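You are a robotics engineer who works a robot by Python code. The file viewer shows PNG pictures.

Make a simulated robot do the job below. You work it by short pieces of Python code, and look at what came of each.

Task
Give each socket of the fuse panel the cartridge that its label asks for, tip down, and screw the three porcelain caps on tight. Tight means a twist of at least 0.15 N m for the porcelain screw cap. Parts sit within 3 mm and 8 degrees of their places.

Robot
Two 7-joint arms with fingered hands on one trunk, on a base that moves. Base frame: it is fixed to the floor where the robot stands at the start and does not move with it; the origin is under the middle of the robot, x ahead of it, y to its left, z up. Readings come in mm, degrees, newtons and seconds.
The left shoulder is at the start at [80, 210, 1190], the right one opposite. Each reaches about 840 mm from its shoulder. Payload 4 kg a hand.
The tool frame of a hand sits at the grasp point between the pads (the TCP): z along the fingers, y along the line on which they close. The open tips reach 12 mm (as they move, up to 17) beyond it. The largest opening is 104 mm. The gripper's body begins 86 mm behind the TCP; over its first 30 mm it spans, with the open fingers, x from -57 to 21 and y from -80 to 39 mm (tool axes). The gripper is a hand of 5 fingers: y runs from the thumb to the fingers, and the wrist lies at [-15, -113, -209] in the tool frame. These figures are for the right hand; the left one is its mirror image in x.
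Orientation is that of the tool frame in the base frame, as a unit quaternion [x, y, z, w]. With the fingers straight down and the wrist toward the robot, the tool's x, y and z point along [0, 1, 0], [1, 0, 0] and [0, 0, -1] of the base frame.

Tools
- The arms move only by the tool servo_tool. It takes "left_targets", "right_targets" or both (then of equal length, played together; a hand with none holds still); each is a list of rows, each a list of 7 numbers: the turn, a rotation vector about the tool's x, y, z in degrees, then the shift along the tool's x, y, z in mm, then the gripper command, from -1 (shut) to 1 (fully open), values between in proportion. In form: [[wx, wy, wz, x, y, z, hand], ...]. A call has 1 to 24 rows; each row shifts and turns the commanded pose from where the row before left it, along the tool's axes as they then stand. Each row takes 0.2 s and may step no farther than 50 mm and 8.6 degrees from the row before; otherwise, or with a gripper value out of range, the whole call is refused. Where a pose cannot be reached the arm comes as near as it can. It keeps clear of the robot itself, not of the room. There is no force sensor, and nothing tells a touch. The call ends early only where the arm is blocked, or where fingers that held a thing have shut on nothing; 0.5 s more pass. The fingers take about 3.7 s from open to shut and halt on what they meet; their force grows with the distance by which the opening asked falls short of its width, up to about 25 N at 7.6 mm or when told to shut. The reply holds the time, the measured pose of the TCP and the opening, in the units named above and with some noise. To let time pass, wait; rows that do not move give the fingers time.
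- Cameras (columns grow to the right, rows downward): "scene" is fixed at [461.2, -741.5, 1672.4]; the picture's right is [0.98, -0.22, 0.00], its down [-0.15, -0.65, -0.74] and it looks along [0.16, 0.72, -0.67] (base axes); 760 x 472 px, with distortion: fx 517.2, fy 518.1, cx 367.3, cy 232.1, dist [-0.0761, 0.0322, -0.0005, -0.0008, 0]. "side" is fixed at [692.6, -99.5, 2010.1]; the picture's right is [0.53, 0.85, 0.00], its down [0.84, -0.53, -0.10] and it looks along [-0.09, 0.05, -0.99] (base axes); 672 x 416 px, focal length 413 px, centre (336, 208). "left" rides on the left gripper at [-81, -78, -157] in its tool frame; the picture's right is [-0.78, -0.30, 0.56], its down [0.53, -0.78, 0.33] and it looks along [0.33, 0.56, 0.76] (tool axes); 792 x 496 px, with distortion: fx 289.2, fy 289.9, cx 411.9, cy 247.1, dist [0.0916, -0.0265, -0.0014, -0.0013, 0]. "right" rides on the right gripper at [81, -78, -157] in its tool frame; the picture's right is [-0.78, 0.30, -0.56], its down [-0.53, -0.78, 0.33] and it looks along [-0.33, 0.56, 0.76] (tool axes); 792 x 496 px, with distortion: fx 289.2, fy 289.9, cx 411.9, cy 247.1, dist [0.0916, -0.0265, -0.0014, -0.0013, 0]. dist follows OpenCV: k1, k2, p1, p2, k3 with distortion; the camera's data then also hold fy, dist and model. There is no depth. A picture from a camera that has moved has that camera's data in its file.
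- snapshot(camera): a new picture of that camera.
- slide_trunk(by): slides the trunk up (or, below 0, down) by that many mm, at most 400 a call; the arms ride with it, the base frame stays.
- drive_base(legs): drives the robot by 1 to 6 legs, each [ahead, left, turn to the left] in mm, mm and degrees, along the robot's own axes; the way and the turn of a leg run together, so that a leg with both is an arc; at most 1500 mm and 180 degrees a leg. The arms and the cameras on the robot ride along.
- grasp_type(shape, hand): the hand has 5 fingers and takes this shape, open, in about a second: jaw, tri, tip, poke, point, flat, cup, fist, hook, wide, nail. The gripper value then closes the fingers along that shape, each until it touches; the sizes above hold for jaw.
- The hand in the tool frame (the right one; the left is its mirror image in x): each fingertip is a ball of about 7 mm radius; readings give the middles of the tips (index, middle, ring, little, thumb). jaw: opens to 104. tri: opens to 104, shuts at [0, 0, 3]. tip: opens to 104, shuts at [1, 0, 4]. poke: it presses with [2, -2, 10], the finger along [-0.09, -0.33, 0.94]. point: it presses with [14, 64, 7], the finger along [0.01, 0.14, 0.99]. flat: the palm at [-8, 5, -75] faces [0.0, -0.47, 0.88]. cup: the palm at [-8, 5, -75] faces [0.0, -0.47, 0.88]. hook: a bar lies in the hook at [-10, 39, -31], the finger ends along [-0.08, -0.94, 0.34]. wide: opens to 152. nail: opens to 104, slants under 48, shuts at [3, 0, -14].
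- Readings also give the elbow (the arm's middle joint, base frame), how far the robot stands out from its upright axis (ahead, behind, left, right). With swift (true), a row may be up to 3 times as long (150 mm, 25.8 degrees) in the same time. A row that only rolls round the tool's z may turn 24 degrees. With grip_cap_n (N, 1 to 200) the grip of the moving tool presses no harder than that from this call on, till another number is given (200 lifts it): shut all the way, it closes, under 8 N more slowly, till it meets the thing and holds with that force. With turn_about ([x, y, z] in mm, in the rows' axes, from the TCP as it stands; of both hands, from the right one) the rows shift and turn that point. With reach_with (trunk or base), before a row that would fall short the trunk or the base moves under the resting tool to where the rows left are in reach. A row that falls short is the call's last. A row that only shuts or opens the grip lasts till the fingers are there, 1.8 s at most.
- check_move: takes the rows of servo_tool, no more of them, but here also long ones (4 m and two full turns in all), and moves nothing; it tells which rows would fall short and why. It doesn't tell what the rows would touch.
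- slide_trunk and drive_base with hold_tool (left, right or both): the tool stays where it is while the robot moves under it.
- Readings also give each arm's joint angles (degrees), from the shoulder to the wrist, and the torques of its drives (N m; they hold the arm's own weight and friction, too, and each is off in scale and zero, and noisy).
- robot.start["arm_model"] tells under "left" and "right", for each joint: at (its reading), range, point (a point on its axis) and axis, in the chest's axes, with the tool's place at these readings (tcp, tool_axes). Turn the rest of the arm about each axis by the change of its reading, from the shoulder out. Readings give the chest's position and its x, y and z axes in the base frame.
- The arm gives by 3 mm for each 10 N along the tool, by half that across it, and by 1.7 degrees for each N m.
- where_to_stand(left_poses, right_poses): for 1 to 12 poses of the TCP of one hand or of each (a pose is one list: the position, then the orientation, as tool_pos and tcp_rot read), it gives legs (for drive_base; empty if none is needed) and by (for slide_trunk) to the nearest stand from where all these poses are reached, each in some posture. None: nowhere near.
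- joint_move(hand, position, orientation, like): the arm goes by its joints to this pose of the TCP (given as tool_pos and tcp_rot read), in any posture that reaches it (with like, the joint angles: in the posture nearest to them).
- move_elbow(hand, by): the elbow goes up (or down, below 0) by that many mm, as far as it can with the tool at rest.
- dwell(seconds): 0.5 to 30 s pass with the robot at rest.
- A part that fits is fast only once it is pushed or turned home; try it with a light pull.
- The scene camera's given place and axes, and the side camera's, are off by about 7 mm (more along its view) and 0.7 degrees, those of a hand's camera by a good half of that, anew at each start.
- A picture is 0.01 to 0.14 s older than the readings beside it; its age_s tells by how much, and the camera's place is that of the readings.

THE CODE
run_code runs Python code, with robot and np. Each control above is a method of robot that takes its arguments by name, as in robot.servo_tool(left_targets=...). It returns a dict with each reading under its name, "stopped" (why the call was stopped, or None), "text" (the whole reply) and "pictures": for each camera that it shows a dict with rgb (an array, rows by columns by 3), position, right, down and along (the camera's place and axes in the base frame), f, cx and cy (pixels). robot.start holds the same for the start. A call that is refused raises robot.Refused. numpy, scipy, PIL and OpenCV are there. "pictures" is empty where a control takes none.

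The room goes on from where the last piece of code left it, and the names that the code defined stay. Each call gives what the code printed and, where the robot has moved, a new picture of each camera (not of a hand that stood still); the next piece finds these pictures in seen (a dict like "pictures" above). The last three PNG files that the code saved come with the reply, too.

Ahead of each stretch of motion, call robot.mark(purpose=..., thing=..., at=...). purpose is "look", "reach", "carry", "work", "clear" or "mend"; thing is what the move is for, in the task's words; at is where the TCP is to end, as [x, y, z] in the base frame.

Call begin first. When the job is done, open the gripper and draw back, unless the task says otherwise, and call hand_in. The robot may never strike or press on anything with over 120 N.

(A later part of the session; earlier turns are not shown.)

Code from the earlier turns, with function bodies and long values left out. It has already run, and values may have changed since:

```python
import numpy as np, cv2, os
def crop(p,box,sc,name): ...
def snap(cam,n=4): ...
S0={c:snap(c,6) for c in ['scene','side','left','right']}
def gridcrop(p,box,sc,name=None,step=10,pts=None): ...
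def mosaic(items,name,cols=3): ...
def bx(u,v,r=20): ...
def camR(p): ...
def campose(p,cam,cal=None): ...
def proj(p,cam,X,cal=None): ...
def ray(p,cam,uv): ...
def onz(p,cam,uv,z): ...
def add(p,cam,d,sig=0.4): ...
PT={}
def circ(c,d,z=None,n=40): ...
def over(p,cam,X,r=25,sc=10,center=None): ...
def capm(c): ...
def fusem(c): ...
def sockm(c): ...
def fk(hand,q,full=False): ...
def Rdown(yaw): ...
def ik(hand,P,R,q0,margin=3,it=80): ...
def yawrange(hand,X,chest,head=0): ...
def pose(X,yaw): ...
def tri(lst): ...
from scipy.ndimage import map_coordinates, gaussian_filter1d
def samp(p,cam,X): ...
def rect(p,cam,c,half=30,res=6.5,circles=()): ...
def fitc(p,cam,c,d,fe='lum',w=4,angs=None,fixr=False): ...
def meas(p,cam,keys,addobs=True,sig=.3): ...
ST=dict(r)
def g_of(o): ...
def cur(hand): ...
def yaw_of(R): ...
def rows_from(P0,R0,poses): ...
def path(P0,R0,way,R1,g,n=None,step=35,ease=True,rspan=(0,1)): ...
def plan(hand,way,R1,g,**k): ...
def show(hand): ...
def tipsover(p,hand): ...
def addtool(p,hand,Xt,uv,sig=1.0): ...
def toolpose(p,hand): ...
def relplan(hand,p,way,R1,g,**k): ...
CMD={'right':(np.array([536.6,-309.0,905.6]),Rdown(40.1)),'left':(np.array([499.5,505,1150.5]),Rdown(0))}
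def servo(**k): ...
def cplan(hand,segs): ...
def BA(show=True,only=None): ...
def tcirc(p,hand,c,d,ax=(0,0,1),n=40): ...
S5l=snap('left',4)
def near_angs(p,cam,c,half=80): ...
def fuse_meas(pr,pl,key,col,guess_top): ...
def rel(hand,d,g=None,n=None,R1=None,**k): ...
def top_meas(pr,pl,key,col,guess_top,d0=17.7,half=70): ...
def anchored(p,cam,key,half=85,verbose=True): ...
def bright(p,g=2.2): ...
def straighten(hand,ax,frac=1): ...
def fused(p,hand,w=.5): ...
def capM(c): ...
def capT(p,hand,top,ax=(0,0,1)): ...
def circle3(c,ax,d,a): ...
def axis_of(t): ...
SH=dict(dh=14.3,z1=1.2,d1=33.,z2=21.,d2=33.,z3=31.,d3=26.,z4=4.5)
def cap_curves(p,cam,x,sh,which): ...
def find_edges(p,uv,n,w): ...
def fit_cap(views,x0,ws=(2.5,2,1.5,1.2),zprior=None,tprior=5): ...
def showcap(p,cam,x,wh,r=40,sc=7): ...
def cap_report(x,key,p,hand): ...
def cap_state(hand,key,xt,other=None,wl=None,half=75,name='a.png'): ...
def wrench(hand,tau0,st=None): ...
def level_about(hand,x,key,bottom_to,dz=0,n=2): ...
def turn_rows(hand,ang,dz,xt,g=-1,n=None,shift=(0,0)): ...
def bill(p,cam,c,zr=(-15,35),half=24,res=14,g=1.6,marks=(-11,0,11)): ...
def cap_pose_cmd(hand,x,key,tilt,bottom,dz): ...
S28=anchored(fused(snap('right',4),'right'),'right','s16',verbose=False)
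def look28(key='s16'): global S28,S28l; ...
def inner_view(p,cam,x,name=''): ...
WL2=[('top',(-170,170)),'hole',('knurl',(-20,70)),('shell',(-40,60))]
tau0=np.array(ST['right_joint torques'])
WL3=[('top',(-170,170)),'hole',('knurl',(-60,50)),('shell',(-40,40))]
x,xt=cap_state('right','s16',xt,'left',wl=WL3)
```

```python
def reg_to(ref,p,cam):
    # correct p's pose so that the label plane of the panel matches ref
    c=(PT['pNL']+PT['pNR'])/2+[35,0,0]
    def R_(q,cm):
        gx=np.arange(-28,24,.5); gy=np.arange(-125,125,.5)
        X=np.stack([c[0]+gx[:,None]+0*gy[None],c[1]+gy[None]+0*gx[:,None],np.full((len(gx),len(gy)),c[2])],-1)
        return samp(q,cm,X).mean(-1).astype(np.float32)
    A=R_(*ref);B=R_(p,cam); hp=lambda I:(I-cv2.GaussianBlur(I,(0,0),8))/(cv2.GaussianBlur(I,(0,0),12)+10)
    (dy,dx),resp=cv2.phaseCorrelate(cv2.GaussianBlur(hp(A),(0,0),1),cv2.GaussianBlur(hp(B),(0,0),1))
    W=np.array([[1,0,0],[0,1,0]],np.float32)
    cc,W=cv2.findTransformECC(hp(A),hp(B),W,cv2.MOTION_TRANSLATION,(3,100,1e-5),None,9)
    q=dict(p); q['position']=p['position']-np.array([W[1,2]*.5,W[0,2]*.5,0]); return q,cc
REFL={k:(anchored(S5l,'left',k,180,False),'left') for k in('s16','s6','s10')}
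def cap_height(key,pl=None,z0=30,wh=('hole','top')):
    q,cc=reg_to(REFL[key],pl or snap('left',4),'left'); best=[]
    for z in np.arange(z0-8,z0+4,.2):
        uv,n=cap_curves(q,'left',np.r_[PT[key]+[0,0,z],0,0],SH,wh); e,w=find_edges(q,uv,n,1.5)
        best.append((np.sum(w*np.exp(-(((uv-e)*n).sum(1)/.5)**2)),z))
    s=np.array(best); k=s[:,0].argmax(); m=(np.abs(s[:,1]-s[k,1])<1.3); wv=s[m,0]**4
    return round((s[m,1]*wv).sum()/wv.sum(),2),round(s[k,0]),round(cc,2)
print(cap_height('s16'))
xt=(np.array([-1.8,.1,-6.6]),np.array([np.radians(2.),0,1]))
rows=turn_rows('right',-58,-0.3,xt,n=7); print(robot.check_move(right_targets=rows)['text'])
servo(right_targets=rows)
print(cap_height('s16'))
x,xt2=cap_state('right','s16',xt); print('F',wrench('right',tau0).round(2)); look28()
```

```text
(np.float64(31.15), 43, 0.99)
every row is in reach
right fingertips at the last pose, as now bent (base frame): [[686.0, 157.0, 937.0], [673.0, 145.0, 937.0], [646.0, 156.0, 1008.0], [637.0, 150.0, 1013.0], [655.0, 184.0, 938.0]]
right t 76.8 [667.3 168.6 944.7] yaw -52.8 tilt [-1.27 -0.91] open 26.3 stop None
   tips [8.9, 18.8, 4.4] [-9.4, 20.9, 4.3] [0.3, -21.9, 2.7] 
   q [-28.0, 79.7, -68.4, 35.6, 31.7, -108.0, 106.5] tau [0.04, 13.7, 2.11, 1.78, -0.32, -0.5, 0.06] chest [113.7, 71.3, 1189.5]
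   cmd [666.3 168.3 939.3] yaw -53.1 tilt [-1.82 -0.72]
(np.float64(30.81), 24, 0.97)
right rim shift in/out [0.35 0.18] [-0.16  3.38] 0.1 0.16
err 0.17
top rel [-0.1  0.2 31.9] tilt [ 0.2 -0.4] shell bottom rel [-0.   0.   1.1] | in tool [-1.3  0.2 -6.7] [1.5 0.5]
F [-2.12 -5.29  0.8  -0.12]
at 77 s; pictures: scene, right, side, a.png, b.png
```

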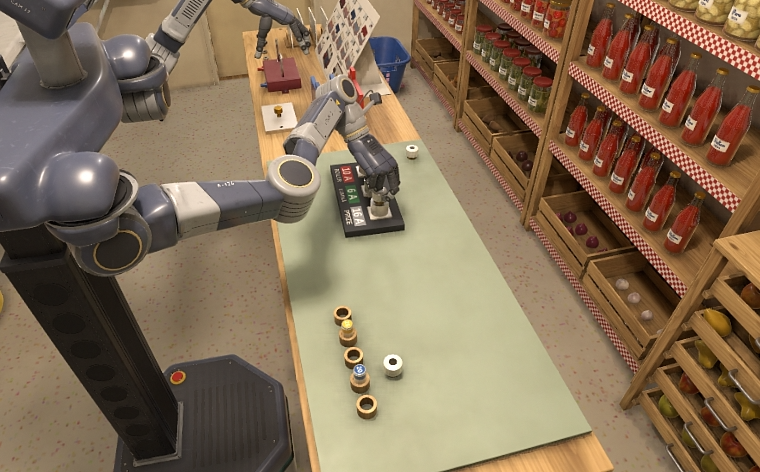

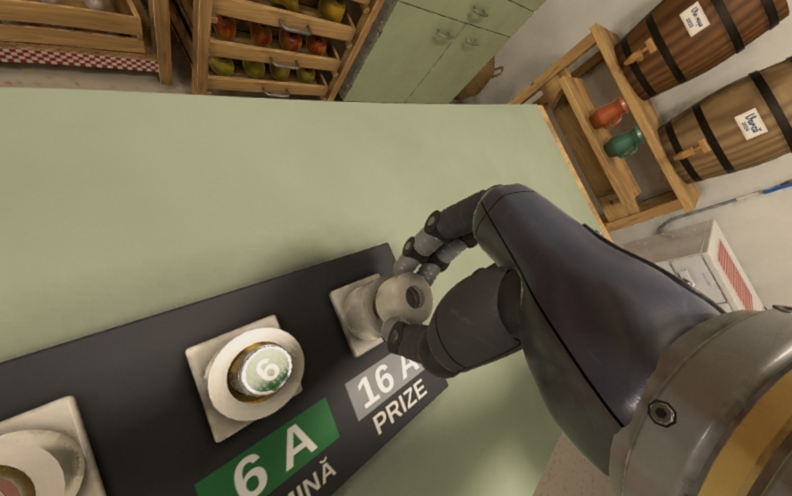

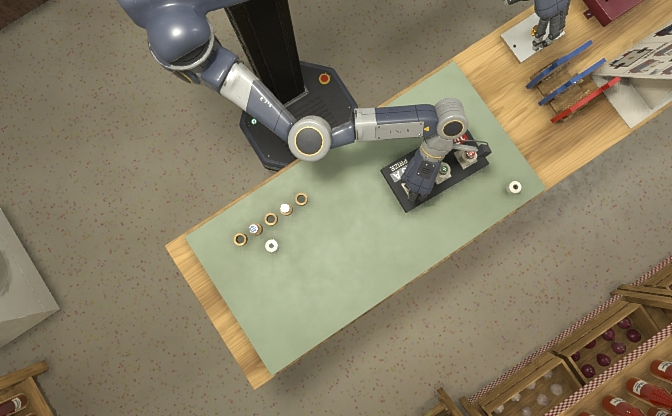

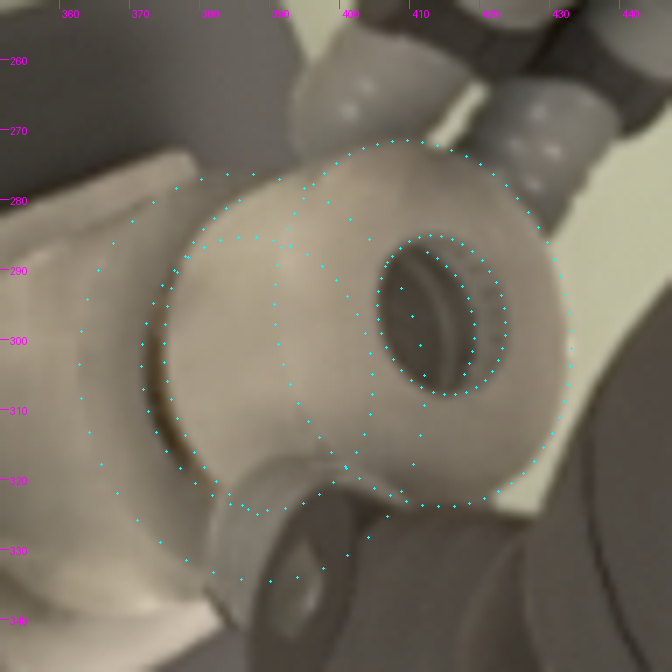

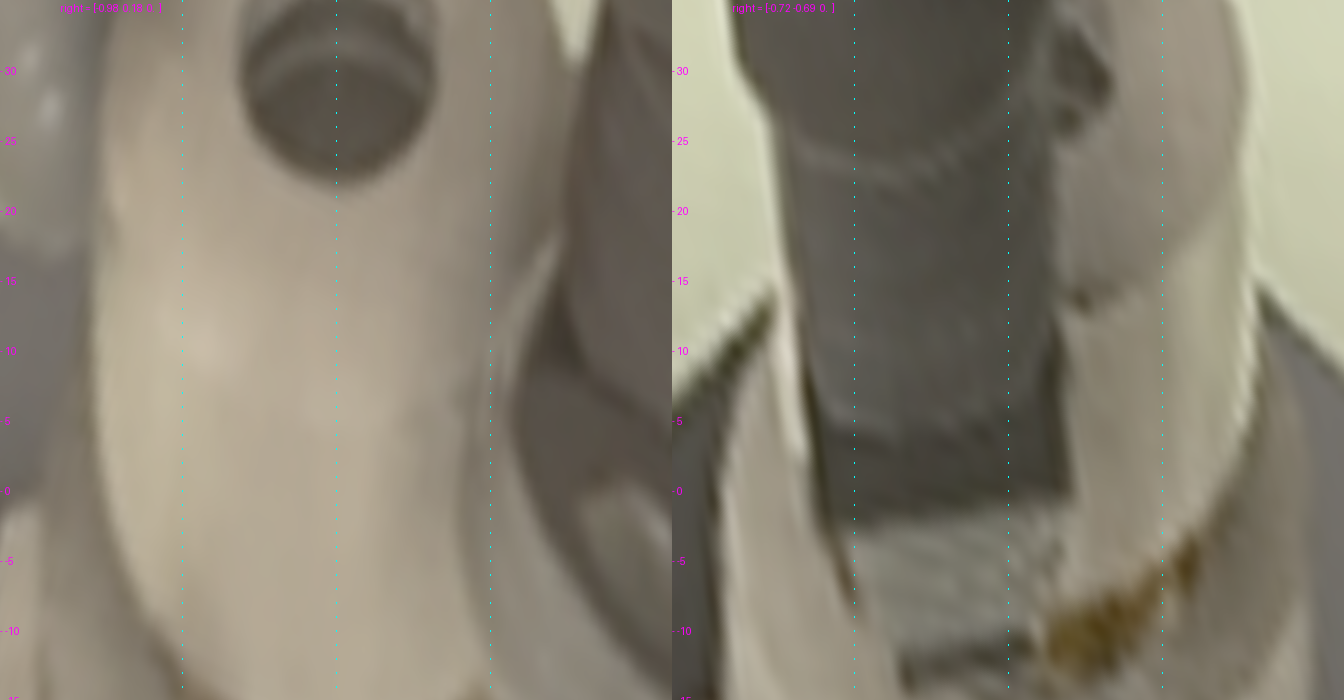

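```python
for rows,kw in (([[0,0,-20,0,0,0,-1]]*8,{}),([[0,0,-12,0,0,.12,-1]]*3,{}),([[0,0,-12,0.2,0,.12,-1]]*3,{}),([[0,0,-12,0,0,0,-1]]*3,dict(turn_about=[1,0,0])),([[0,0,-160,0,0,0,-1]]+[[0,0,-5,0,0,0,-1]]*6,{}),([[0,0,5,0,0,0,-1]]*6,{})):
    try: print(robot.check_move(right_targets=rows,**kw)['text'].split('right fingertips')[0])
    except Exception as ex: print('EX',ex)
def window_gap(p,hand,x):
    # height of the cap's top over the cartridge's top, from the head's far rim seen in the window
    c=x[:3]; t=campose(p,hand)[1]; a0=np.arctan2(c[1]-t[1],c[0]-t[0]); a=a0+np.radians(np.arange(-18,19,3))
    gs=np.arange(5,18,.05); v=[samp(p,hand,np.c_[c[0]+9.5*np.cos(a),c[1]+9.5*np.sin(a),np.full(len(a),c[2]-g)]).mean() for g in gs]
    v=np.array(v); k=np.argmin(gaussian_filter1d(v,12,order=2,mode='nearest')[60:])+60; return gs[k]
print(window_gap(S28,'right',x))
```

```text
every row is in reach

every row is in reach

every row is in reach

every row is in reach

right hand would fall short: row 6, 7 (row 6: joint 4 at its end (1 is at the shoulder); short by 3.0 mm and 7.0 degrees; no clear posture reaches the last pose from here; it does with the base 100.0 mm ahead and 0.0 to the left; it does with the tool turned by [22.0, -21.0, 0.0] degrees about the base axes; with reach_with the robot looks for a place from which the rows are in reach)

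right hand would fall short: row 5, 6 (row 5: joint 4 at its end (1 is at the shoulder); short by 2.0 mm and 5.0 degrees; no clear posture reaches the last pose from here; it does with the base 100.0 mm ahead and 0.0 to the left; it does with the tool turned by [30.0, 3.0, -1.0] degrees about the base axes; with reach_with the robot looks for a place from which the rows are in reach)

12.049999999999976
at 77 s; pictures: scene, side
```

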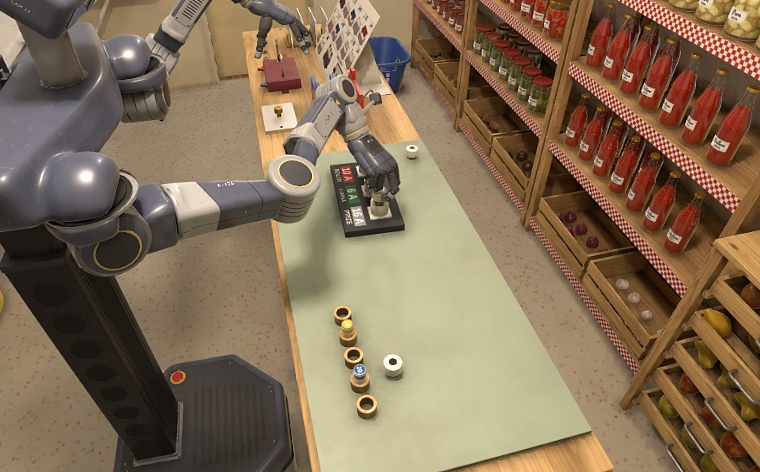

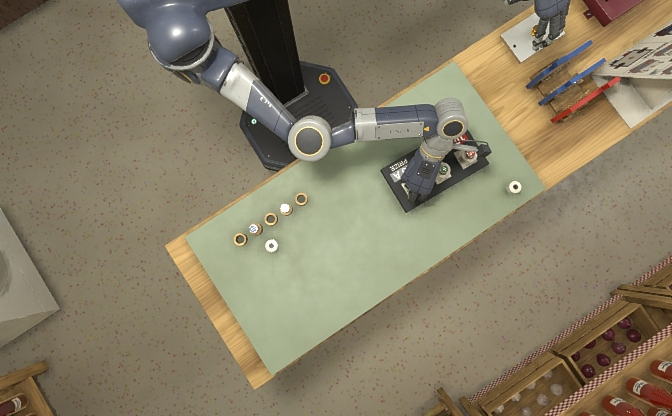

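```python
def back_and_grip(hand,key,yaw,topz,bias,cap_n=12,opening=45):
    G=g_of(opening); P,R=CMD[hand]; y0=yaw_of(R)
    P1=PT[key]+[0,0,topz-6]-np.array(bias)
    rows=[[0,0,0,0,0,0,G]]+rows_from(P,R,[(P1,Rdown(y0+8),G)])
    ang=(yaw-y0-8)%360; n=int(np.ceil((ang-10)/22))
    rows+=[[0,0,-(ang-10)/n,0,0,0,G]]*n+[[0,0,-10,0,0,0,G]]+[[0,0,0,0,0,0,-1]]
    servo(**{hand+'_targets':rows},grip_cap_n=cap_n)
def stroke(hand,ang,step=12,pitch=3.6,quiet=False):
    n=int(np.ceil(ang/step)); a=ang/n
    try: servo(**{hand+'_targets':[[0,0,a,0,0,pitch*a/360,-1]]*n},quiet=quiet)
    except robot.Refused as ex:
        print('refused',ex); n=int(np.ceil(ang/8.5)); a=ang/n
        servo(**{hand+'_targets':[[0,0,a,0,0,pitch*a/360,-1]]*n},quiet=quiet)
def status(hand,key,topz,name=None):
    p=fused(snap(hand,3),hand); P,R=toolpose(p,hand)
    w1=['hole','top',('knurl',(-78,50) if hand=='right' else (-50,78))]
    c=fitc(p,hand,PT[key]+[0,0,topz],14.3,'lum',w=3)[0]
    x,e=fit_cap([(p,hand,w1)],np.r_[c,0,0],zprior=2)
    g=window_gap(p,hand,x)
    print('  cap',(x[:3]-PT[key]).round(1),'tilt',x[3:].round(1),'err %.2f'%e,'in tool',(R.T@(x[:3]-P)).round(1),'gap %.2f'%g,'tau7',ST[hand+'_joint torques'][6])
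    im=showcap(p,hand,x,w1,45,6)
    if name: im.save(name)
    return im,g
BIAS_R=[1.1,-0.3,2.2]
back_and_grip('right','s16',113,30.7,BIAS_R)
i1,g=status('right','s16',30.7); i1.save('a.png')
```

```text
right t 81.9 [666.8 165.7 945.8] yaw 113.0 tilt [0.11 0.02] open 28.2 stop None
   tips [7.3, 21.1, 4.5] [-7.6, 20.9, 4.3] [0.2, -21.5, 3.2] 
   q [-8.3, 79.8, -63.1, 29.1, 97.8, -85.9, -79.1] tau [-0.2, 16.6, 3.14, 3.2, 0.68, 0.22, 0.12] chest [115.1, 70.5, 1190.2]
   cmd [665.3 167.5 942.9] yaw 113.0 tilt [-0. -0.]
  cap [-0.5 -1.1 32.5] tilt [ 0.1 -0. ] err 0.11 in tool [ 0.7  0.1 -7.1] gap 13.25 tau7 0.12
at 82 s; pictures: scene, right, side, a.png
```

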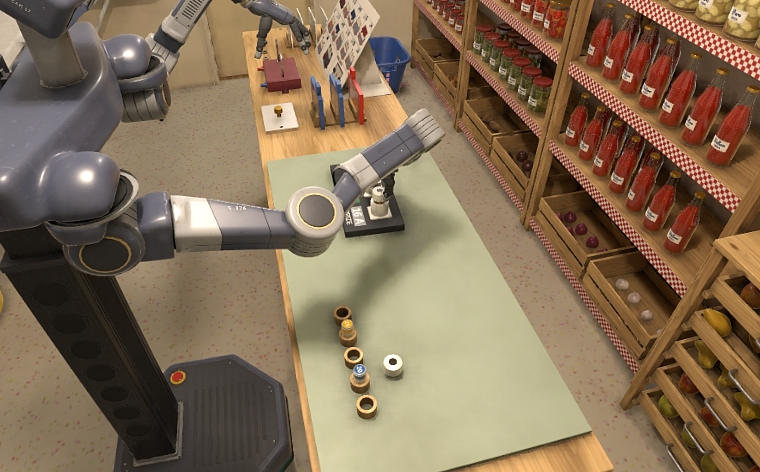

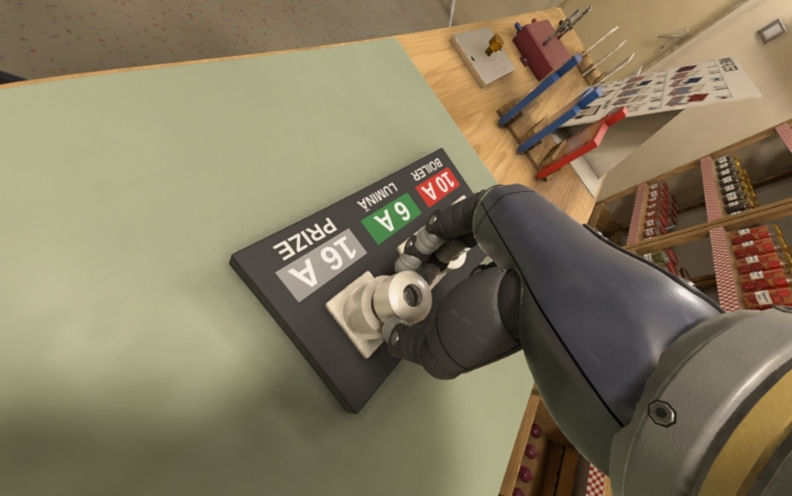

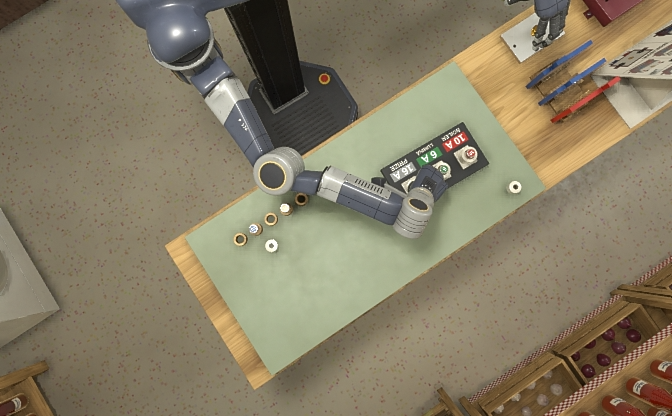

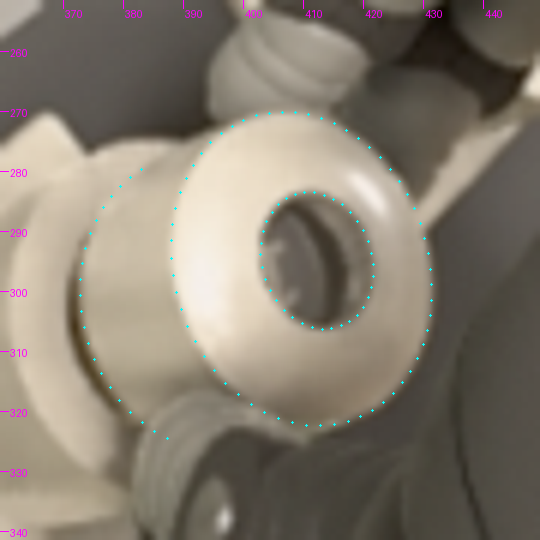

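```python
print(cap_height('s16'))
stroke('right',168)
i2,g=status('right','s16',29.5); print(cap_height('s16',z0=29)); i2.save('a.png')
```

```text
(np.float64(30.01), 29, 0.99)
right t 85.2 [666.7 167.4 943.8] yaw -55.3 tilt [-0.08 -0.14] open 26.0 stop None
   tips [9.2, 19.2, 4.2] [-8.9, 20.2, 4.4] [0.2, -21.5, 3.2] 
   q [-27.3, 80.5, -72.1, 36.5, 35.6, -108.1, 110.7] tau [1.53, 16.67, 1.86, 1.87, -1.46, -0.33, 0.1] chest [114.2, 71.8, 1189.4]
   cmd [665.3 167.5 941.3] yaw -55.0 tilt [-0. -0.]
  cap [ 0.6  0.6 29.4] tilt [0.1 0.2] err 0.19 in tool [ 0.7  0.  -6.2] gap 10.65 tau7 0.1
(np.float64(28.49), 27, 0.98)
at 85 s; pictures: scene, right, side, a.png
```

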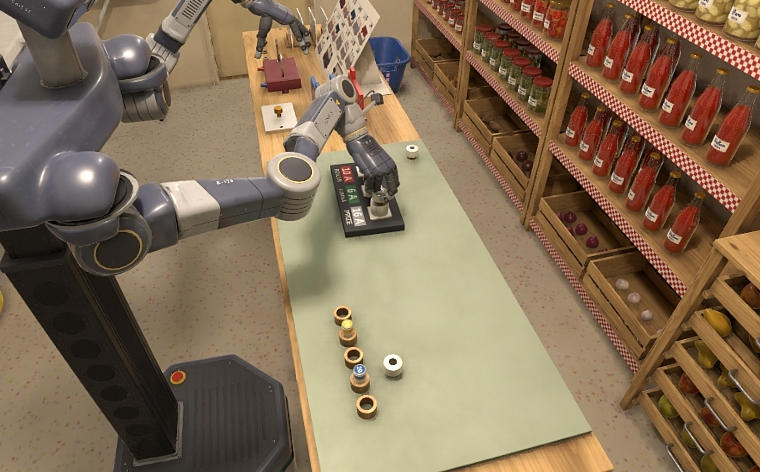

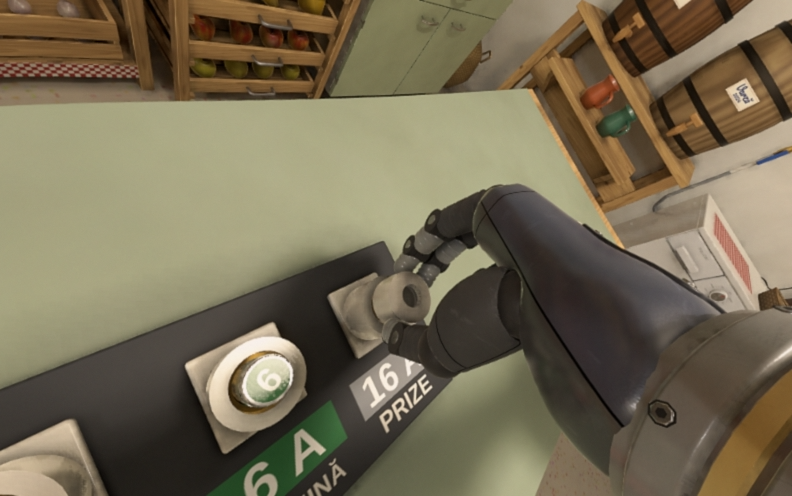

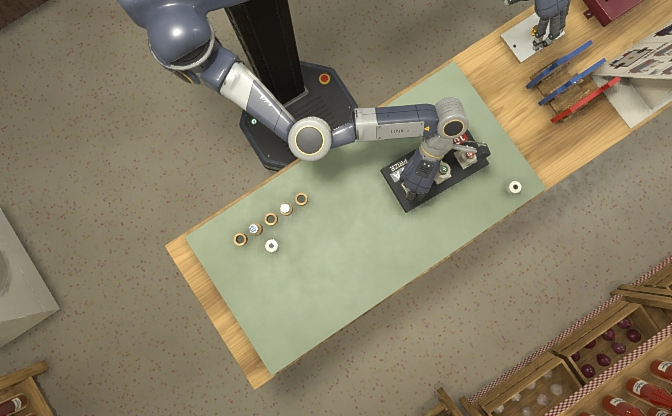

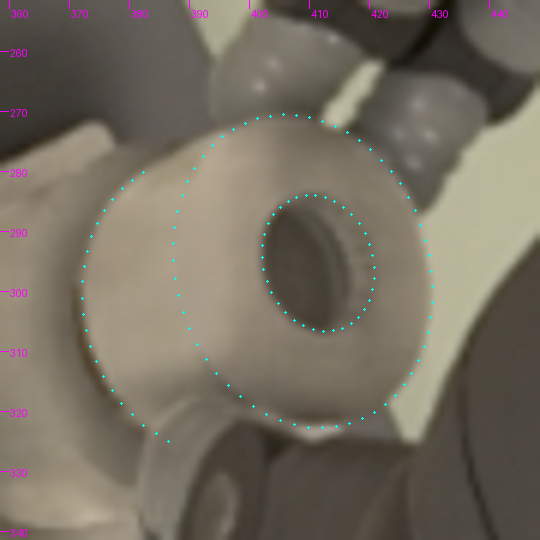

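```python
TOT={'s16':284}
def full_stroke(hand,key,ang,parts=2,base=.09,sgn=1,thr=.16):
    for i in range(parts):
        stroke(hand,ang/parts,quiet=True); TOT[key]=TOT.get(key,0)+ang/parts
        t=ST[hand+'_joint torques']; f=ST[hand+'_fingertips']
        print('  tot',round(TOT[key]),'yaw %.1f/%.1f'%(yaw_of(cur(hand)[1]),yaw_of(CMD[hand][1])),'d',(cur(hand)[0]-CMD[hand][0]).round(1),'tau',t,'tips',f[0],f[1],f[4],ST['stopped'])
        if ST['stopped'] or sgn*(t[6]-base)>thr: return True
    return False
back_and_grip('right','s16',113,28.8,BIAS_R)
print(cap_height('s16',z0=29))
hit=full_stroke('right','s16',168)
i2,g=status('right','s16',27.5); print(hit,cap_height('s16',z0=28)); i2.save('a.png')
```

```text
right t 91.0 [667.8 167.3 944.2] yaw 112.7 tilt [ 0.63 -0.22] open 27.3 stop None
   tips [9.2, 19.2, 4.2] [-8.9, 20.2, 4.4] [1.1, -21.6, 2.6] 
   q [-7.7, 80.1, -65.8, 30.2, 99.9, -84.8, -78.6] tau [1.38, 16.34, 2.94, 2.79, 0.36, -0.17, 0.12] chest [113.9, 71.1, 1189.2]
   cmd [665.3 167.5 941. ] yaw 113.0 tilt [ 0. -0.]
(np.float64(28.14), 22, 0.99)
  tot 368 yaw 28.8/29.0 d [ 0.6 -1.2  2.1] tau [-0.17, 14.11, 5.31, 1.61, -0.51, 0.31, -0.01] tips [8.4, 18.7, 3.7] [-9.4, 19.1, 4.1] [0.3, -21.4, 1.8] None
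  tot 452 yaw -55.6/-55.0 d [ 2.4 -1.6  2.5] tau [-0.62, 15.17, 2.47, 1.51, -0.18, -0.99, -0.03] tips [8.4, 18.7, 3.7] [-9.4, 19.1, 4.1] [1.2, -22.1, 2.7] None
  cap [ 0.6  0.2 27.5] tilt [ 0.3 -0.2] err 0.12 in tool [ 1.2 -0.8 -6. ] gap 15.50 tau7 -0.03
False (np.float64(27.43), 20, 0.98)
at 95 s; pictures: scene, side, a.png
```

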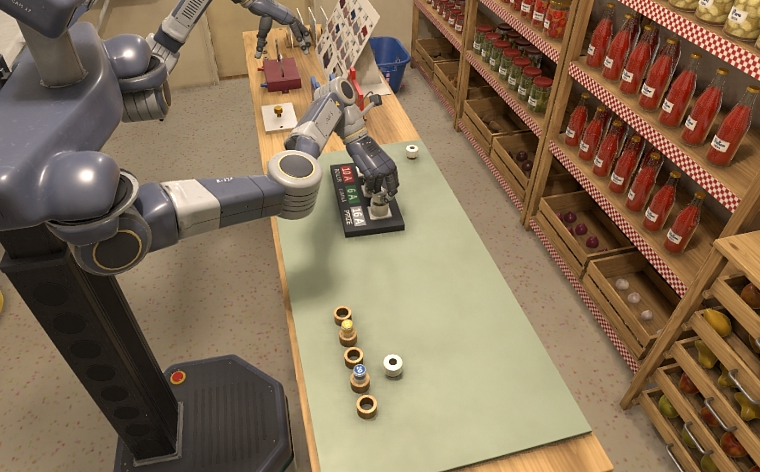

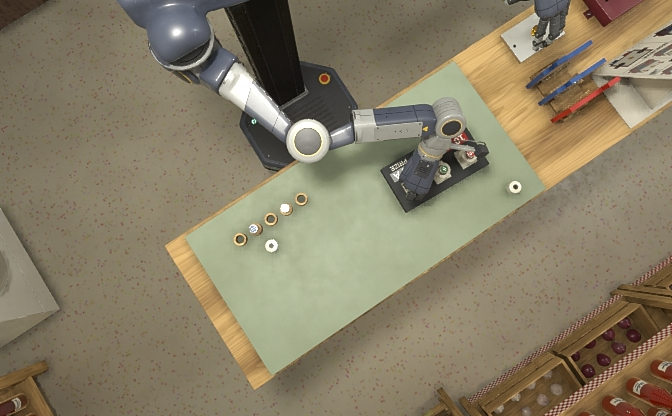

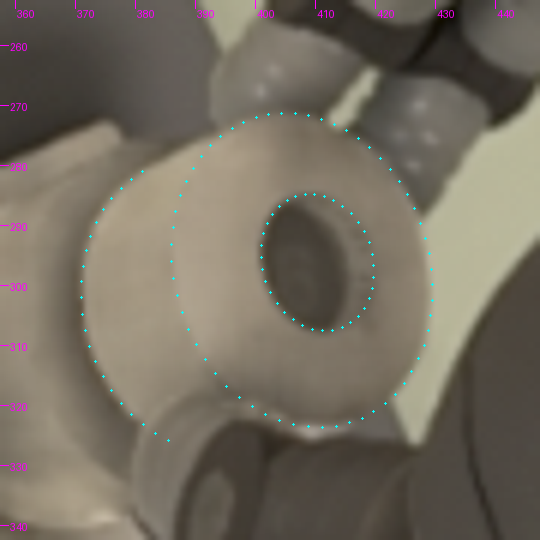

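```python
def twist_raw(hand,q,tau):
    p,Rt,pts,axs=fk(hand,q,True); M=np.linalg.solve(axs[4:7],np.array(tau[4:7])); r=p+Rt[:,2]*3.5-pts[5]
    return (M@r)/(Rt[:,2]@r), Rt.T@M
LOG=[('free',[85.3,54.1,-61.9,97.0,78.9,-89.7,-40.4],[.64,.64,.06]),('free',[14.4,71.7,-67.8,89.7,54.0,-77.3,25.3],[-.48,1.0,.07]),('free',[-27.4,81.6,-65.7,35.8,54.1,-61.0,17.7],[-.27,1.03,.06]),('free',[4.8,75.5,-72.2,75.1,51.6,-70.8,32.0],[-.52,.94,.13]),('free',[-2.2,78.5,-61.1,43.8,92.3,-80.7,-59.0],[.71,.64,.17]),('free',[-0.8,76.7,-61.1,46.3,91.6,-78.9,-59.4],[.77,.58,.07]),
('press',[-0.7,75.2,-60.9,46.5,91.1,-77.8,-60.2],[-.65,-.09,-.05]),('press',[6.5,72.4,-70.5,68.5,68.0,-63.7,-7.0],[-.14,.03,.08]),
('58',[-4.4,74.3,-75.0,71.3,35.5,-84.7,65.4],[-.44,-.04,.09]),('116',[-28.0,79.7,-68.4,35.6,31.7,-108.0,106.5],[-.32,-.5,.06]),('grip',[-8.3,79.8,-63.1,29.1,97.8,-85.9,-79.1],[.68,.22,.12]),('284',[-27.3,80.5,-72.1,36.5,35.6,-108.1,110.7],[-1.46,-.33,.1]),('grip',[-7.7,80.1,-65.8,30.2,99.9,-84.8,-78.6],[.36,-.17,.12]),('452',ST['right_joint angles'],ST['right_joint torques'][4:])]
for n,q,t in LOG:
    T,M=twist_raw('right',q,[0]*4+list(t)); print(n,round(T,3),M.round(2))
```

```text
free -0.009 [-0.9   0.09  0.  ]
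free 0.005 [-1.12  0.02  0.08]
free -0.007 [-1.09  0.03  0.06]
free 0.068 [-1.11  0.07  0.11]
free 0.159 [-0.92 -0.05  0.25]
free 0.029 [-0.96 -0.04  0.12]
press 0.031 [ 0.61 -0.23  0.11]
press 0.124 [-0.01 -0.11  0.18]
58 0.112 [-0.39 -0.12  0.21]
116 0.104 [-0.45 -0.27  0.28]
grip 0.1 [-0.7   0.    0.15]
284 -0.034 [-1.52  0.24 -0.05]
grip 0.071 [-0.31  0.26 -0.05]
452 0.074 [-0.56 -0.69  0.48]
at 95 s; pictures: none, as the robot has not moved
```

```python
TB={'right':.05,'left':0.}
def twist(hand): return twist_raw(hand,ST[hand+'_joint angles'],ST[hand+'_joint torques'])[0]-TB[hand]
def full_stroke(hand,key,ang,parts=2,thr=.17):
    for i in range(parts):
        stroke(hand,ang/parts,quiet=True); TOT[key]=TOT.get(key,0)+ang/parts
        t=ST[hand+'_joint torques']; f=ST[hand+'_fingertips']; T=twist(hand)
        print('  tot',round(TOT[key]),'twist %.2f'%T,'yaw %.1f/%.1f'%(yaw_of(cur(hand)[1]),yaw_of(CMD[hand][1])),'d',(cur(hand)[0]-CMD[hand][0]).round(1),'tau',t,'tips',f[0],f[1],f[4],ST['stopped'])
        if ST['stopped'] or T>thr: return True
    return False
BIAS_R=[1.3,-0.5,2.3]
back_and_grip('right','s16',113,27.2,BIAS_R)
print(cap_height('s16',z0=28),twist('right'))
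hit=full_stroke('right','s16',168)
i2,g=status('right','s16',26); print(hit,cap_height('s16',z0=27)); i2.save('a.png')
```

```text
right t 99.5 [665.9 166.1 941.3] yaw 112.8 tilt [ 0.29 -0.29] open 26.8 stop None
   tips [8.4, 18.7, 3.7] [-9.4, 19.1, 4.1] [-0.1, -21.8, 1.8] 
   q [-7.6, 80.3, -67.1, 30.1, 101.2, -84.5, -78.8] tau [0.83, 16.71, 3.2, 1.84, 0.4, 0.16, 0.07] chest [113.4, 70.9, 1189.7]
   cmd [665.1 167.7 939.3] yaw 113.0 tilt [ 0. -0.]
(np.float64(26.71), 22, 0.99) 0.012824283751098009
  tot 536 twist 0.01 yaw 28.7/29.0 d [1.4 0.  3.4] tau [1.12, 14.26, 5.27, 1.23, -1.09, 0.02, -0.02] tips [8.4, 18.7, 3.7] [-9.4, 19.1, 4.1] [1.8, -22.3, 2.4] None
  tot 620 twist 0.05 yaw -55.5/-55.0 d [ 3.2 -1.1  3.3] tau [-0.37, 16.56, 2.64, 1.52, -0.46, -1.15, 0.01] tips [8.4, 18.7, 3.7] [-9.4, 19.1, 4.1] [1.5, -23.5, 3.2] None
  cap [ 1.2  0.1 26.1] tilt [ 0.4 -0. ] err 0.13 in tool [-0.  -0.8 -5.5] gap 13.60 tau7 0.01
False (np.float64(25.82), 23, 0.98)
at 103 s; pictures: scene, side, a.png
```

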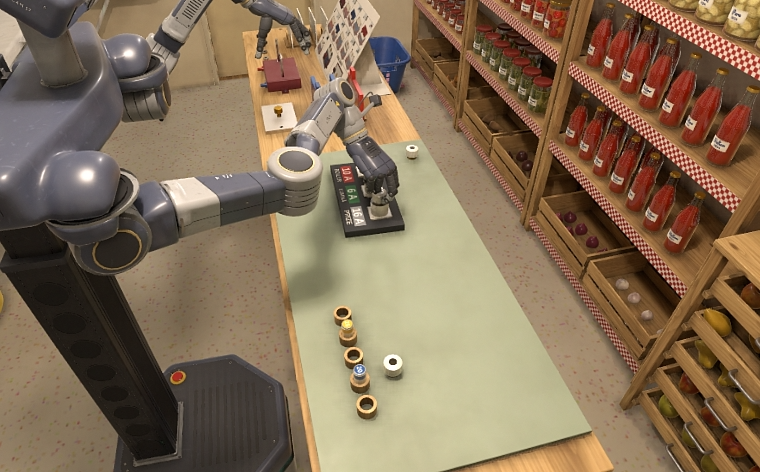

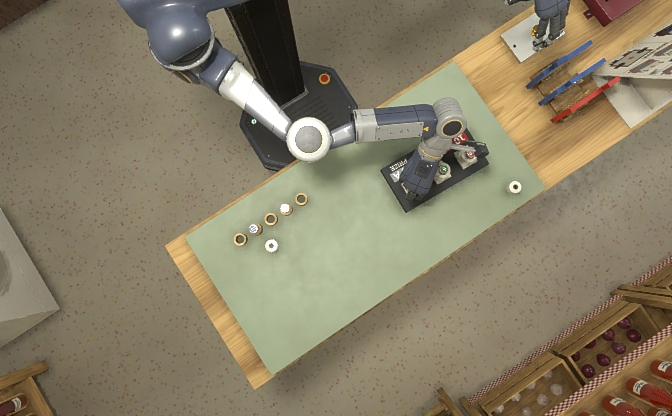

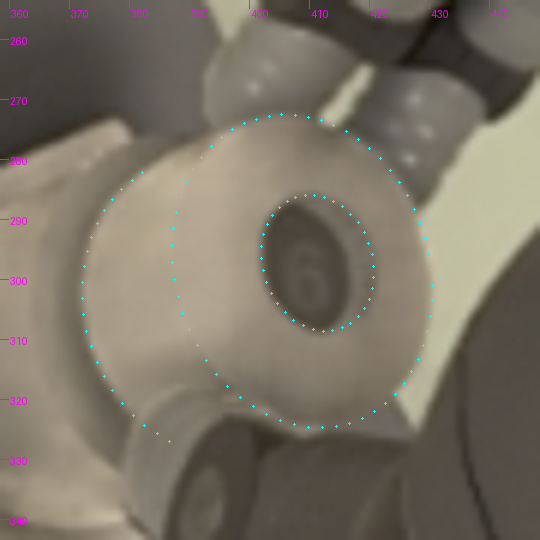

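```python
back_and_grip('right','s16',113,25.6,BIAS_R)
print(cap_height('s16',z0=26),twist('right'))
hit=full_stroke('right','s16',168,parts=3)
i2,g=status('right','s16',24.5); print(hit,cap_height('s16',z0=26)); i2.save('a.png')
```

```text
right t 107.8 [666.3 166.  939.7] yaw 113.0 tilt [ 0.16 -0.2 ] open 25.9 stop None
   tips [8.4, 18.7, 3.7] [-9.2, 20.0, 3.6] [0.6, -20.7, 3.1] 
   q [-7.5, 81.1, -70.7, 29.5, 104.9, -83.6, -79.4] tau [-0.22, 17.03, 3.43, 2.38, 0.68, 0.55, 0.03] chest [113.5, 70.6, 1188.2]
   cmd [665.1 167.7 937.7] yaw 113.0 tilt [ 0. -0.]
(np.float64(24.11), 24, 0.99) 0.0019981266428112585
  tot 676 twist 0.08 yaw 56.8/57.0 d [ 2.  -1.6  2.4] tau [2.13, 14.79, 5.88, 0.65, -0.81, 0.99, 0.03] tips [8.4, 18.7, 3.7] [-9.2, 20.0, 3.6] [-0.9, -20.9, 2.9] None
  tot 732 twist 0.04 yaw 0.7/1.0 d [ 2.5 -1.2  2.5] tau [1.33, 14.6, 4.87, -0.03, -1.29, -0.68, 0.01] tips [8.4, 18.7, 3.7] [-9.2, 20.0, 3.6] [1.0, -20.7, 2.3] None
  tot 788 twist 0.02 yaw -55.6/-55.0 d [ 2.1 -1.1  2.7] tau [0.49, 16.56, 2.23, 0.25, -1.0, -1.68, 0.0] tips [8.4, 18.7, 3.7] [-9.2, 20.0, 3.6] [1.1, -21.8, 3.0] None
  cap [ 0.3  0.  24.5] tilt [ 0.7 -0.3] err 0.14 in tool [-0.1 -0.3 -6. ] gap 16.60 tau7 0.0
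False (np.float64(23.8), 27, 0.98)
at 112 s; pictures: scene, side, a.png
```

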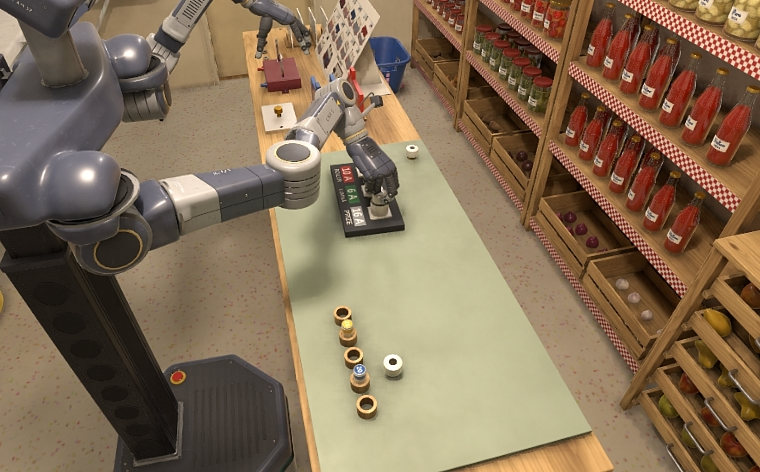

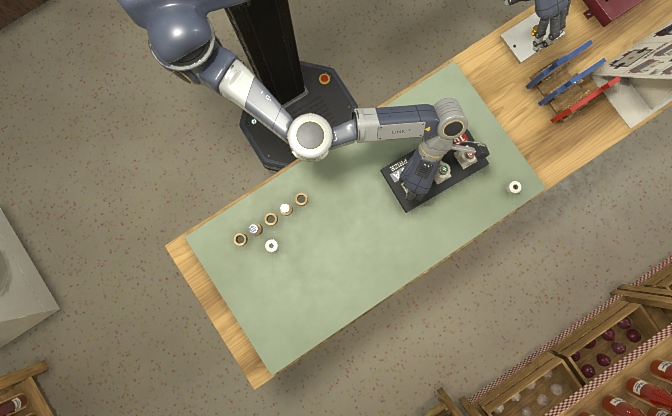

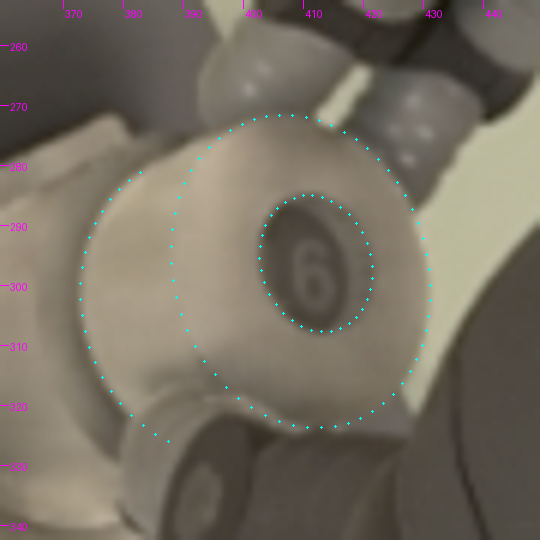

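```python
back_and_grip('right','s16',105,24,BIAS_R,cap_n=14)
print(cap_height('s16',z0=25),twist('right'))
hit=full_stroke('right','s16',150,parts=5)
i2,g=status('right','s16',23.5); print(hit,cap_height('s16',z0=25)); i2.save('a.png')
```

```text
right t 116.9 [665.3 166.4 938.8] yaw 104.8 tilt [ 0.37 -0.18] open 26.3 stop None
   tips [8.4, 18.7, 3.7] [-9.3, 18.7, 3.2] [-0.3, -21.4, 2.7] 
   q [-2.8, 80.5, -74.9, 38.4, 106.1, -76.5, -68.8] tau [-0.11, 16.41, 4.32, 1.78, 0.65, 0.46, 0.08] chest [114.2, 70.9, 1190.2]
   cmd [665.1 167.7 936.1] yaw 105.0 tilt [ 0. -0.]
(np.float64(23.86), 37, 1.0) 0.019034669268256824
  tot 818 twist -0.07 yaw 74.8/75.0 d [-0.  -1.3  3. ] tau [0.55, 14.69, 5.51, 1.16, 0.17, 0.42, 0.01] tips [8.4, 18.7, 3.7] [-8.6, 19.3, 3.1] [0.0, -20.9, 2.0] None
  tot 848 twist 0.02 yaw 44.6/45.0 d [ 0.2 -0.9  2.9] tau [0.64, 14.21, 5.62, 0.32, -0.37, 0.34, 0.05] tips [8.4, 18.7, 3.7] [-8.6, 19.3, 3.1] [0.0, -20.9, 2.0] None
  tot 878 twist 0.00 yaw 14.8/15.0 d [ 1.  -0.8  1.9] tau [0.35, 14.95, 5.24, -0.05, -0.82, -0.33, -0.01] tips [8.4, 18.7, 3.7] [-7.9, 19.7, 5.1] [0.6, -21.6, 2.5] None
  tot 908 twist 0.02 yaw -15.3/-15.0 d [ 1.3 -0.3  2. ] tau [0.66, 15.02, 4.14, 0.09, -1.03, -0.82, 0.01] tips [8.4, 18.7, 3.7] [-9.0, 18.7, 4.4] [-1.1, -22.1, 3.4] None
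  tot 938 twist 0.19 yaw -45.3/-45.0 d [ 1.4 -0.9  2.3] tau [0.47, 15.95, 3.34, -0.05, -0.7, -1.33, 0.13] tips [9.9, 18.2, 4.4] [-7.9, 19.9, 4.4] [-4.1, -22.7, 2.9] None
  cap [ 0.   0.3 23.4] tilt [-0.  -0.3] err 0.16 in tool [ 0.2 -0.7 -5.9] gap 16.05 tau7 0.13
True (np.float64(22.15), 25, 0.99)
at 122 s; pictures: scene, right, side, a.png
```

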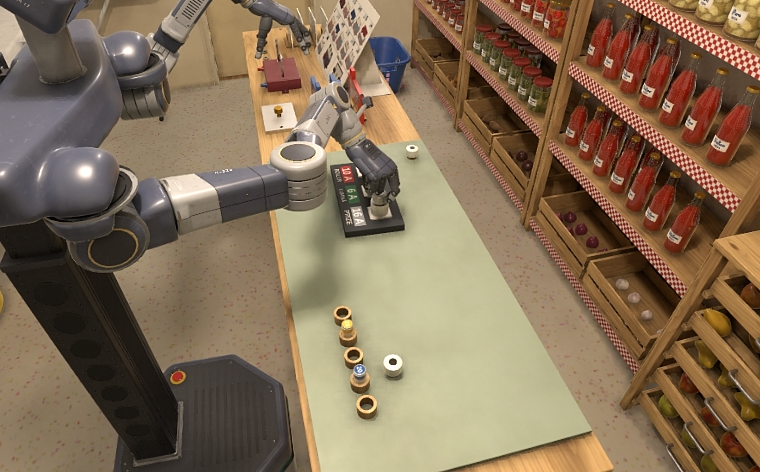

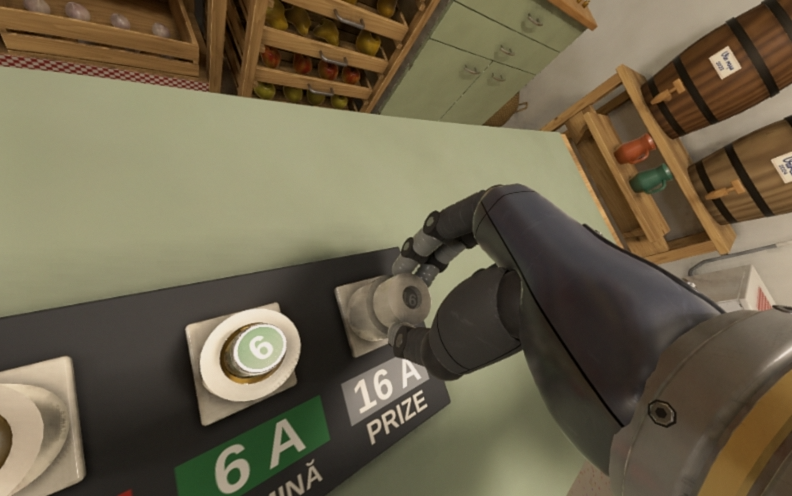

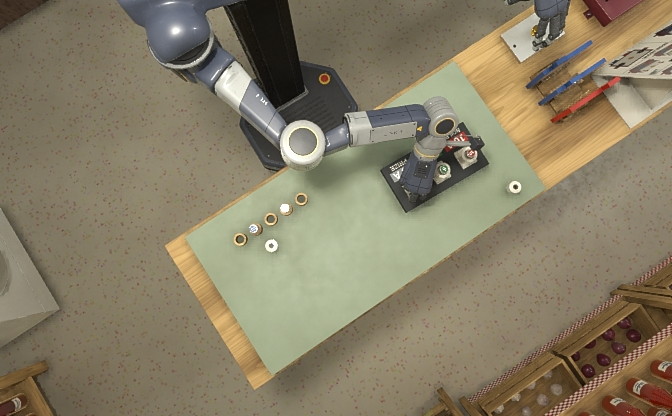

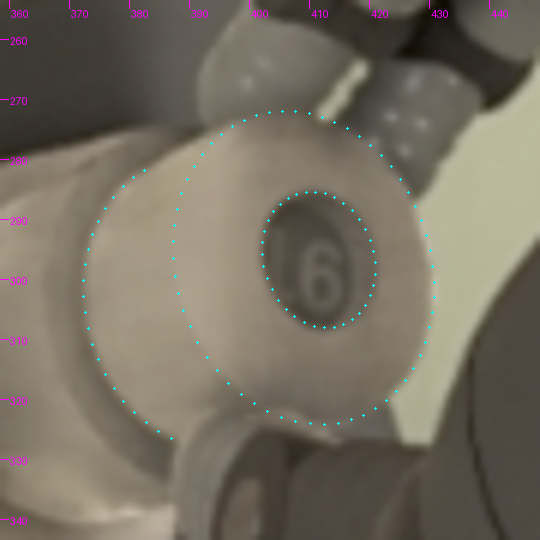

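```python
def twist_avg(hand,n=2):
    global ST
    v=[twist(hand)]
    for i in range(n):
        ST=dict(robot.dwell(seconds=0.5)); v.append(twist(hand))
    f=ST[hand+'_fingertips']; print('twist',np.round(v,2),'mean %.2f'%np.mean(v),'tips',f[0],f[1],f[4]); return np.mean(v)
servo(right_targets=[[0,0,0,0,0,0,-1],[0,0,5,0,0,0,-1],[0,0,5,0,0,0,-1]],grip_cap_n=22)
twist_avg('right')
i2,g=status('right','s16',23); i2.save('a.png')
```

```text
right t 123.4 [666.2 166.6 936.7] yaw -54.5 tilt [ 0.61 -0.41] open 22.0 stop None
   tips [9.9, 18.2, 4.4] [-7.5, 18.3, 4.1] [-5.2, -20.4, 1.9] 
   q [-26.0, 85.1, -91.1, 37.7, 54.1, -102.8, 115.9] tau [1.29, 15.83, 2.52, 0.38, -0.51, -1.7, 0.31] chest [115.3, 72.5, 1195.1]
   cmd [665.1 167.7 934.6] yaw -55.0 tilt [ 0. -0.]
twist [0.45 0.4  0.5 ] mean 0.45 tips [9.9, 18.2, 4.4] [-7.5, 18.3, 4.1] [-2.7, -21.1, 1.9]
  cap [-0.9  0.3 23. ] tilt [ 0.3 -0.3] err 0.19 in tool [ 0.8 -0.1 -5.8] gap 15.50 tau7 0.42
at 124 s; pictures: scene, right, side, a.png
```

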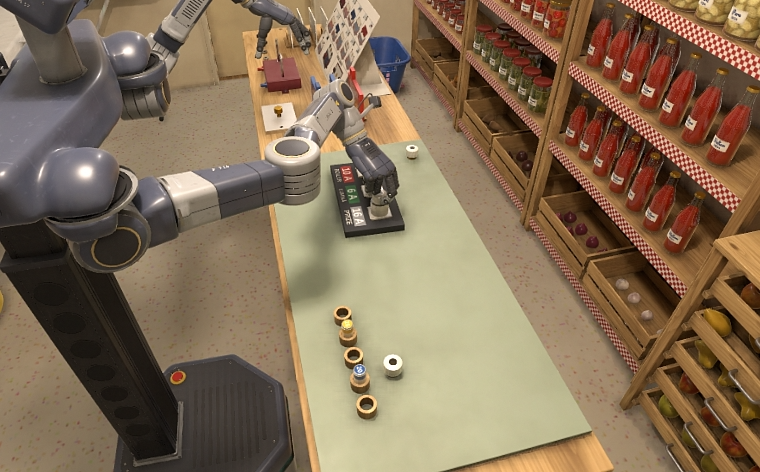

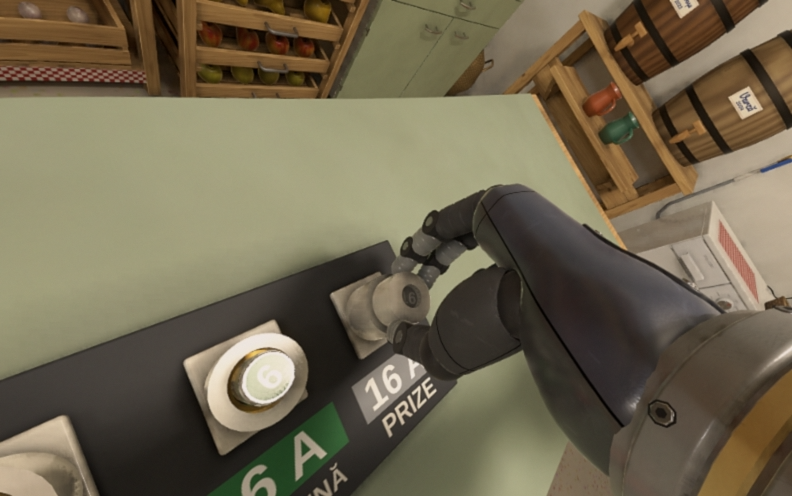

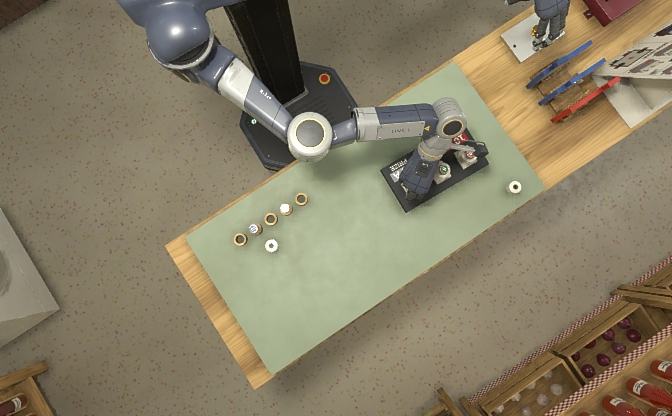

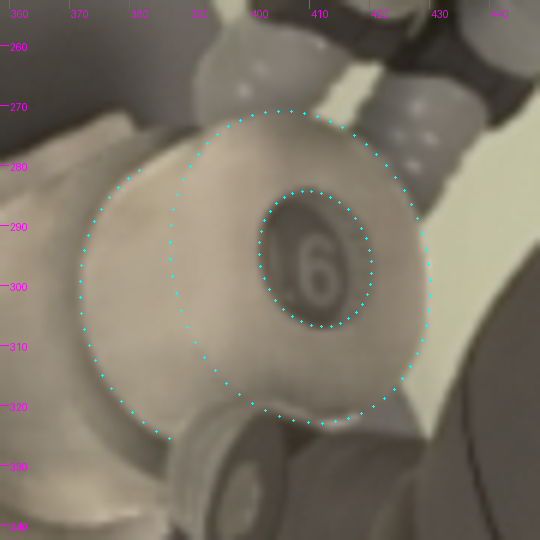

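```python
def chk(hand,rows): 
    t=robot.check_move(**{hand+'_targets':rows})['text']; return t.split(hand+' fingertips')[0].strip()[:330]
P,R=CMD['left']
for key,src,ys in(('s10',PT['cC'],20),('s6',PT['cA'],-45)):
  for y0 in(100,120,140):
    poses=[(src+[0,0,25],Rdown(ys),0),(src+[0,0,-6],Rdown(ys),0),(src+[0,0,80],Rdown(ys+20),0),(PT[key]+[0,0,55],Rdown(y0),0),(PT[key]+[0,0,22],Rdown(y0),0)]
    rows=rows_from(P,R,poses)+[[0,0,20,0,0,0,0]]*16
    print(key,y0,chk('left',rows))
print(tri([(S0['scene'],'scene',(316,46)),(S0['side'],'side',(594,74))]))
```

```text
s10 100 left hand would fall short: row 4, 5, 6, 7, 8, 9, 10, 11, 12, 13, 14, 15, 16, 17, 18, 19, 20, 21 (row 4: the arm would meet the other arm; short by 65.0 mm and 25.0 degrees; the last pose is in reach with the trunk moved by -50.0 mm; with reach_with the robot looks for a place from which the rows are in reach)
s10 120 left hand would fall short: row 4, 5, 6, 7, 8, 9, 10, 11, 12, 13, 14, 15, 16, 17, 18, 19, 20, 21 (row 4: the arm would meet the other arm; short by 70.0 mm and 36.0 degrees; another posture of the arm reaches the last pose; with reach_with the robot looks for a place from which the rows are in reach)
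s10 140 left hand would fall short: row 5, 6, 7, 8, 9, 10, 11, 12, 13, 14, 15, 16, 17, 18, 19, 20, 21 (row 5: the arm would meet the other arm; short by 10.0 mm and 0.0 degrees; no clear posture reaches the last pose from here; it does with the base 100.0 mm ahead and 0.0 to the left; it does with the tool turned by [0.0, -15.0, 0.0] de
s6 100 left hand would fall short: row 1, 2, 3, 4, 5, 6, 7, 8, 9, 10, 11, 12, 13, 14, 15, 16, 17, 18, 19, 20, 21 (row 1: the arm would meet the other arm; short by 580.0 mm and 33.0 degrees; no clear posture reaches the last pose from here; it does with the base 0.0 mm ahead and -100.0 to the left; it does with the tool turned by [-10.
s6 120 left hand would fall short: row 1, 2, 3, 4, 5, 6, 7, 8, 9, 10, 11, 12, 13, 14, 15, 16, 17, 18, 19, 20, 21 (row 1: the arm would meet the other arm; short by 580.0 mm and 33.0 degrees; no clear posture reaches the last pose from here; it does with the base 71.0 mm ahead and -71.0 to the left; it does with the tool turned by [-5.0
s6 140 left hand would fall short: row 1, 2, 3, 4, 5, 6, 7, 8, 9, 10, 11, 12, 13, 14, 15, 16, 17, 18, 19, 20, 21 (row 1: the arm would meet the other arm; short by 580.0 mm and 33.0 degrees; no clear posture reaches the last pose from here; it does with the base 71.0 mm ahead and -71.0 to the left; it does with the tool turned by [0.0,
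[ 633.95194576  618.79005504 1105.74752055]
at 124 s; pictures: scene, side
```

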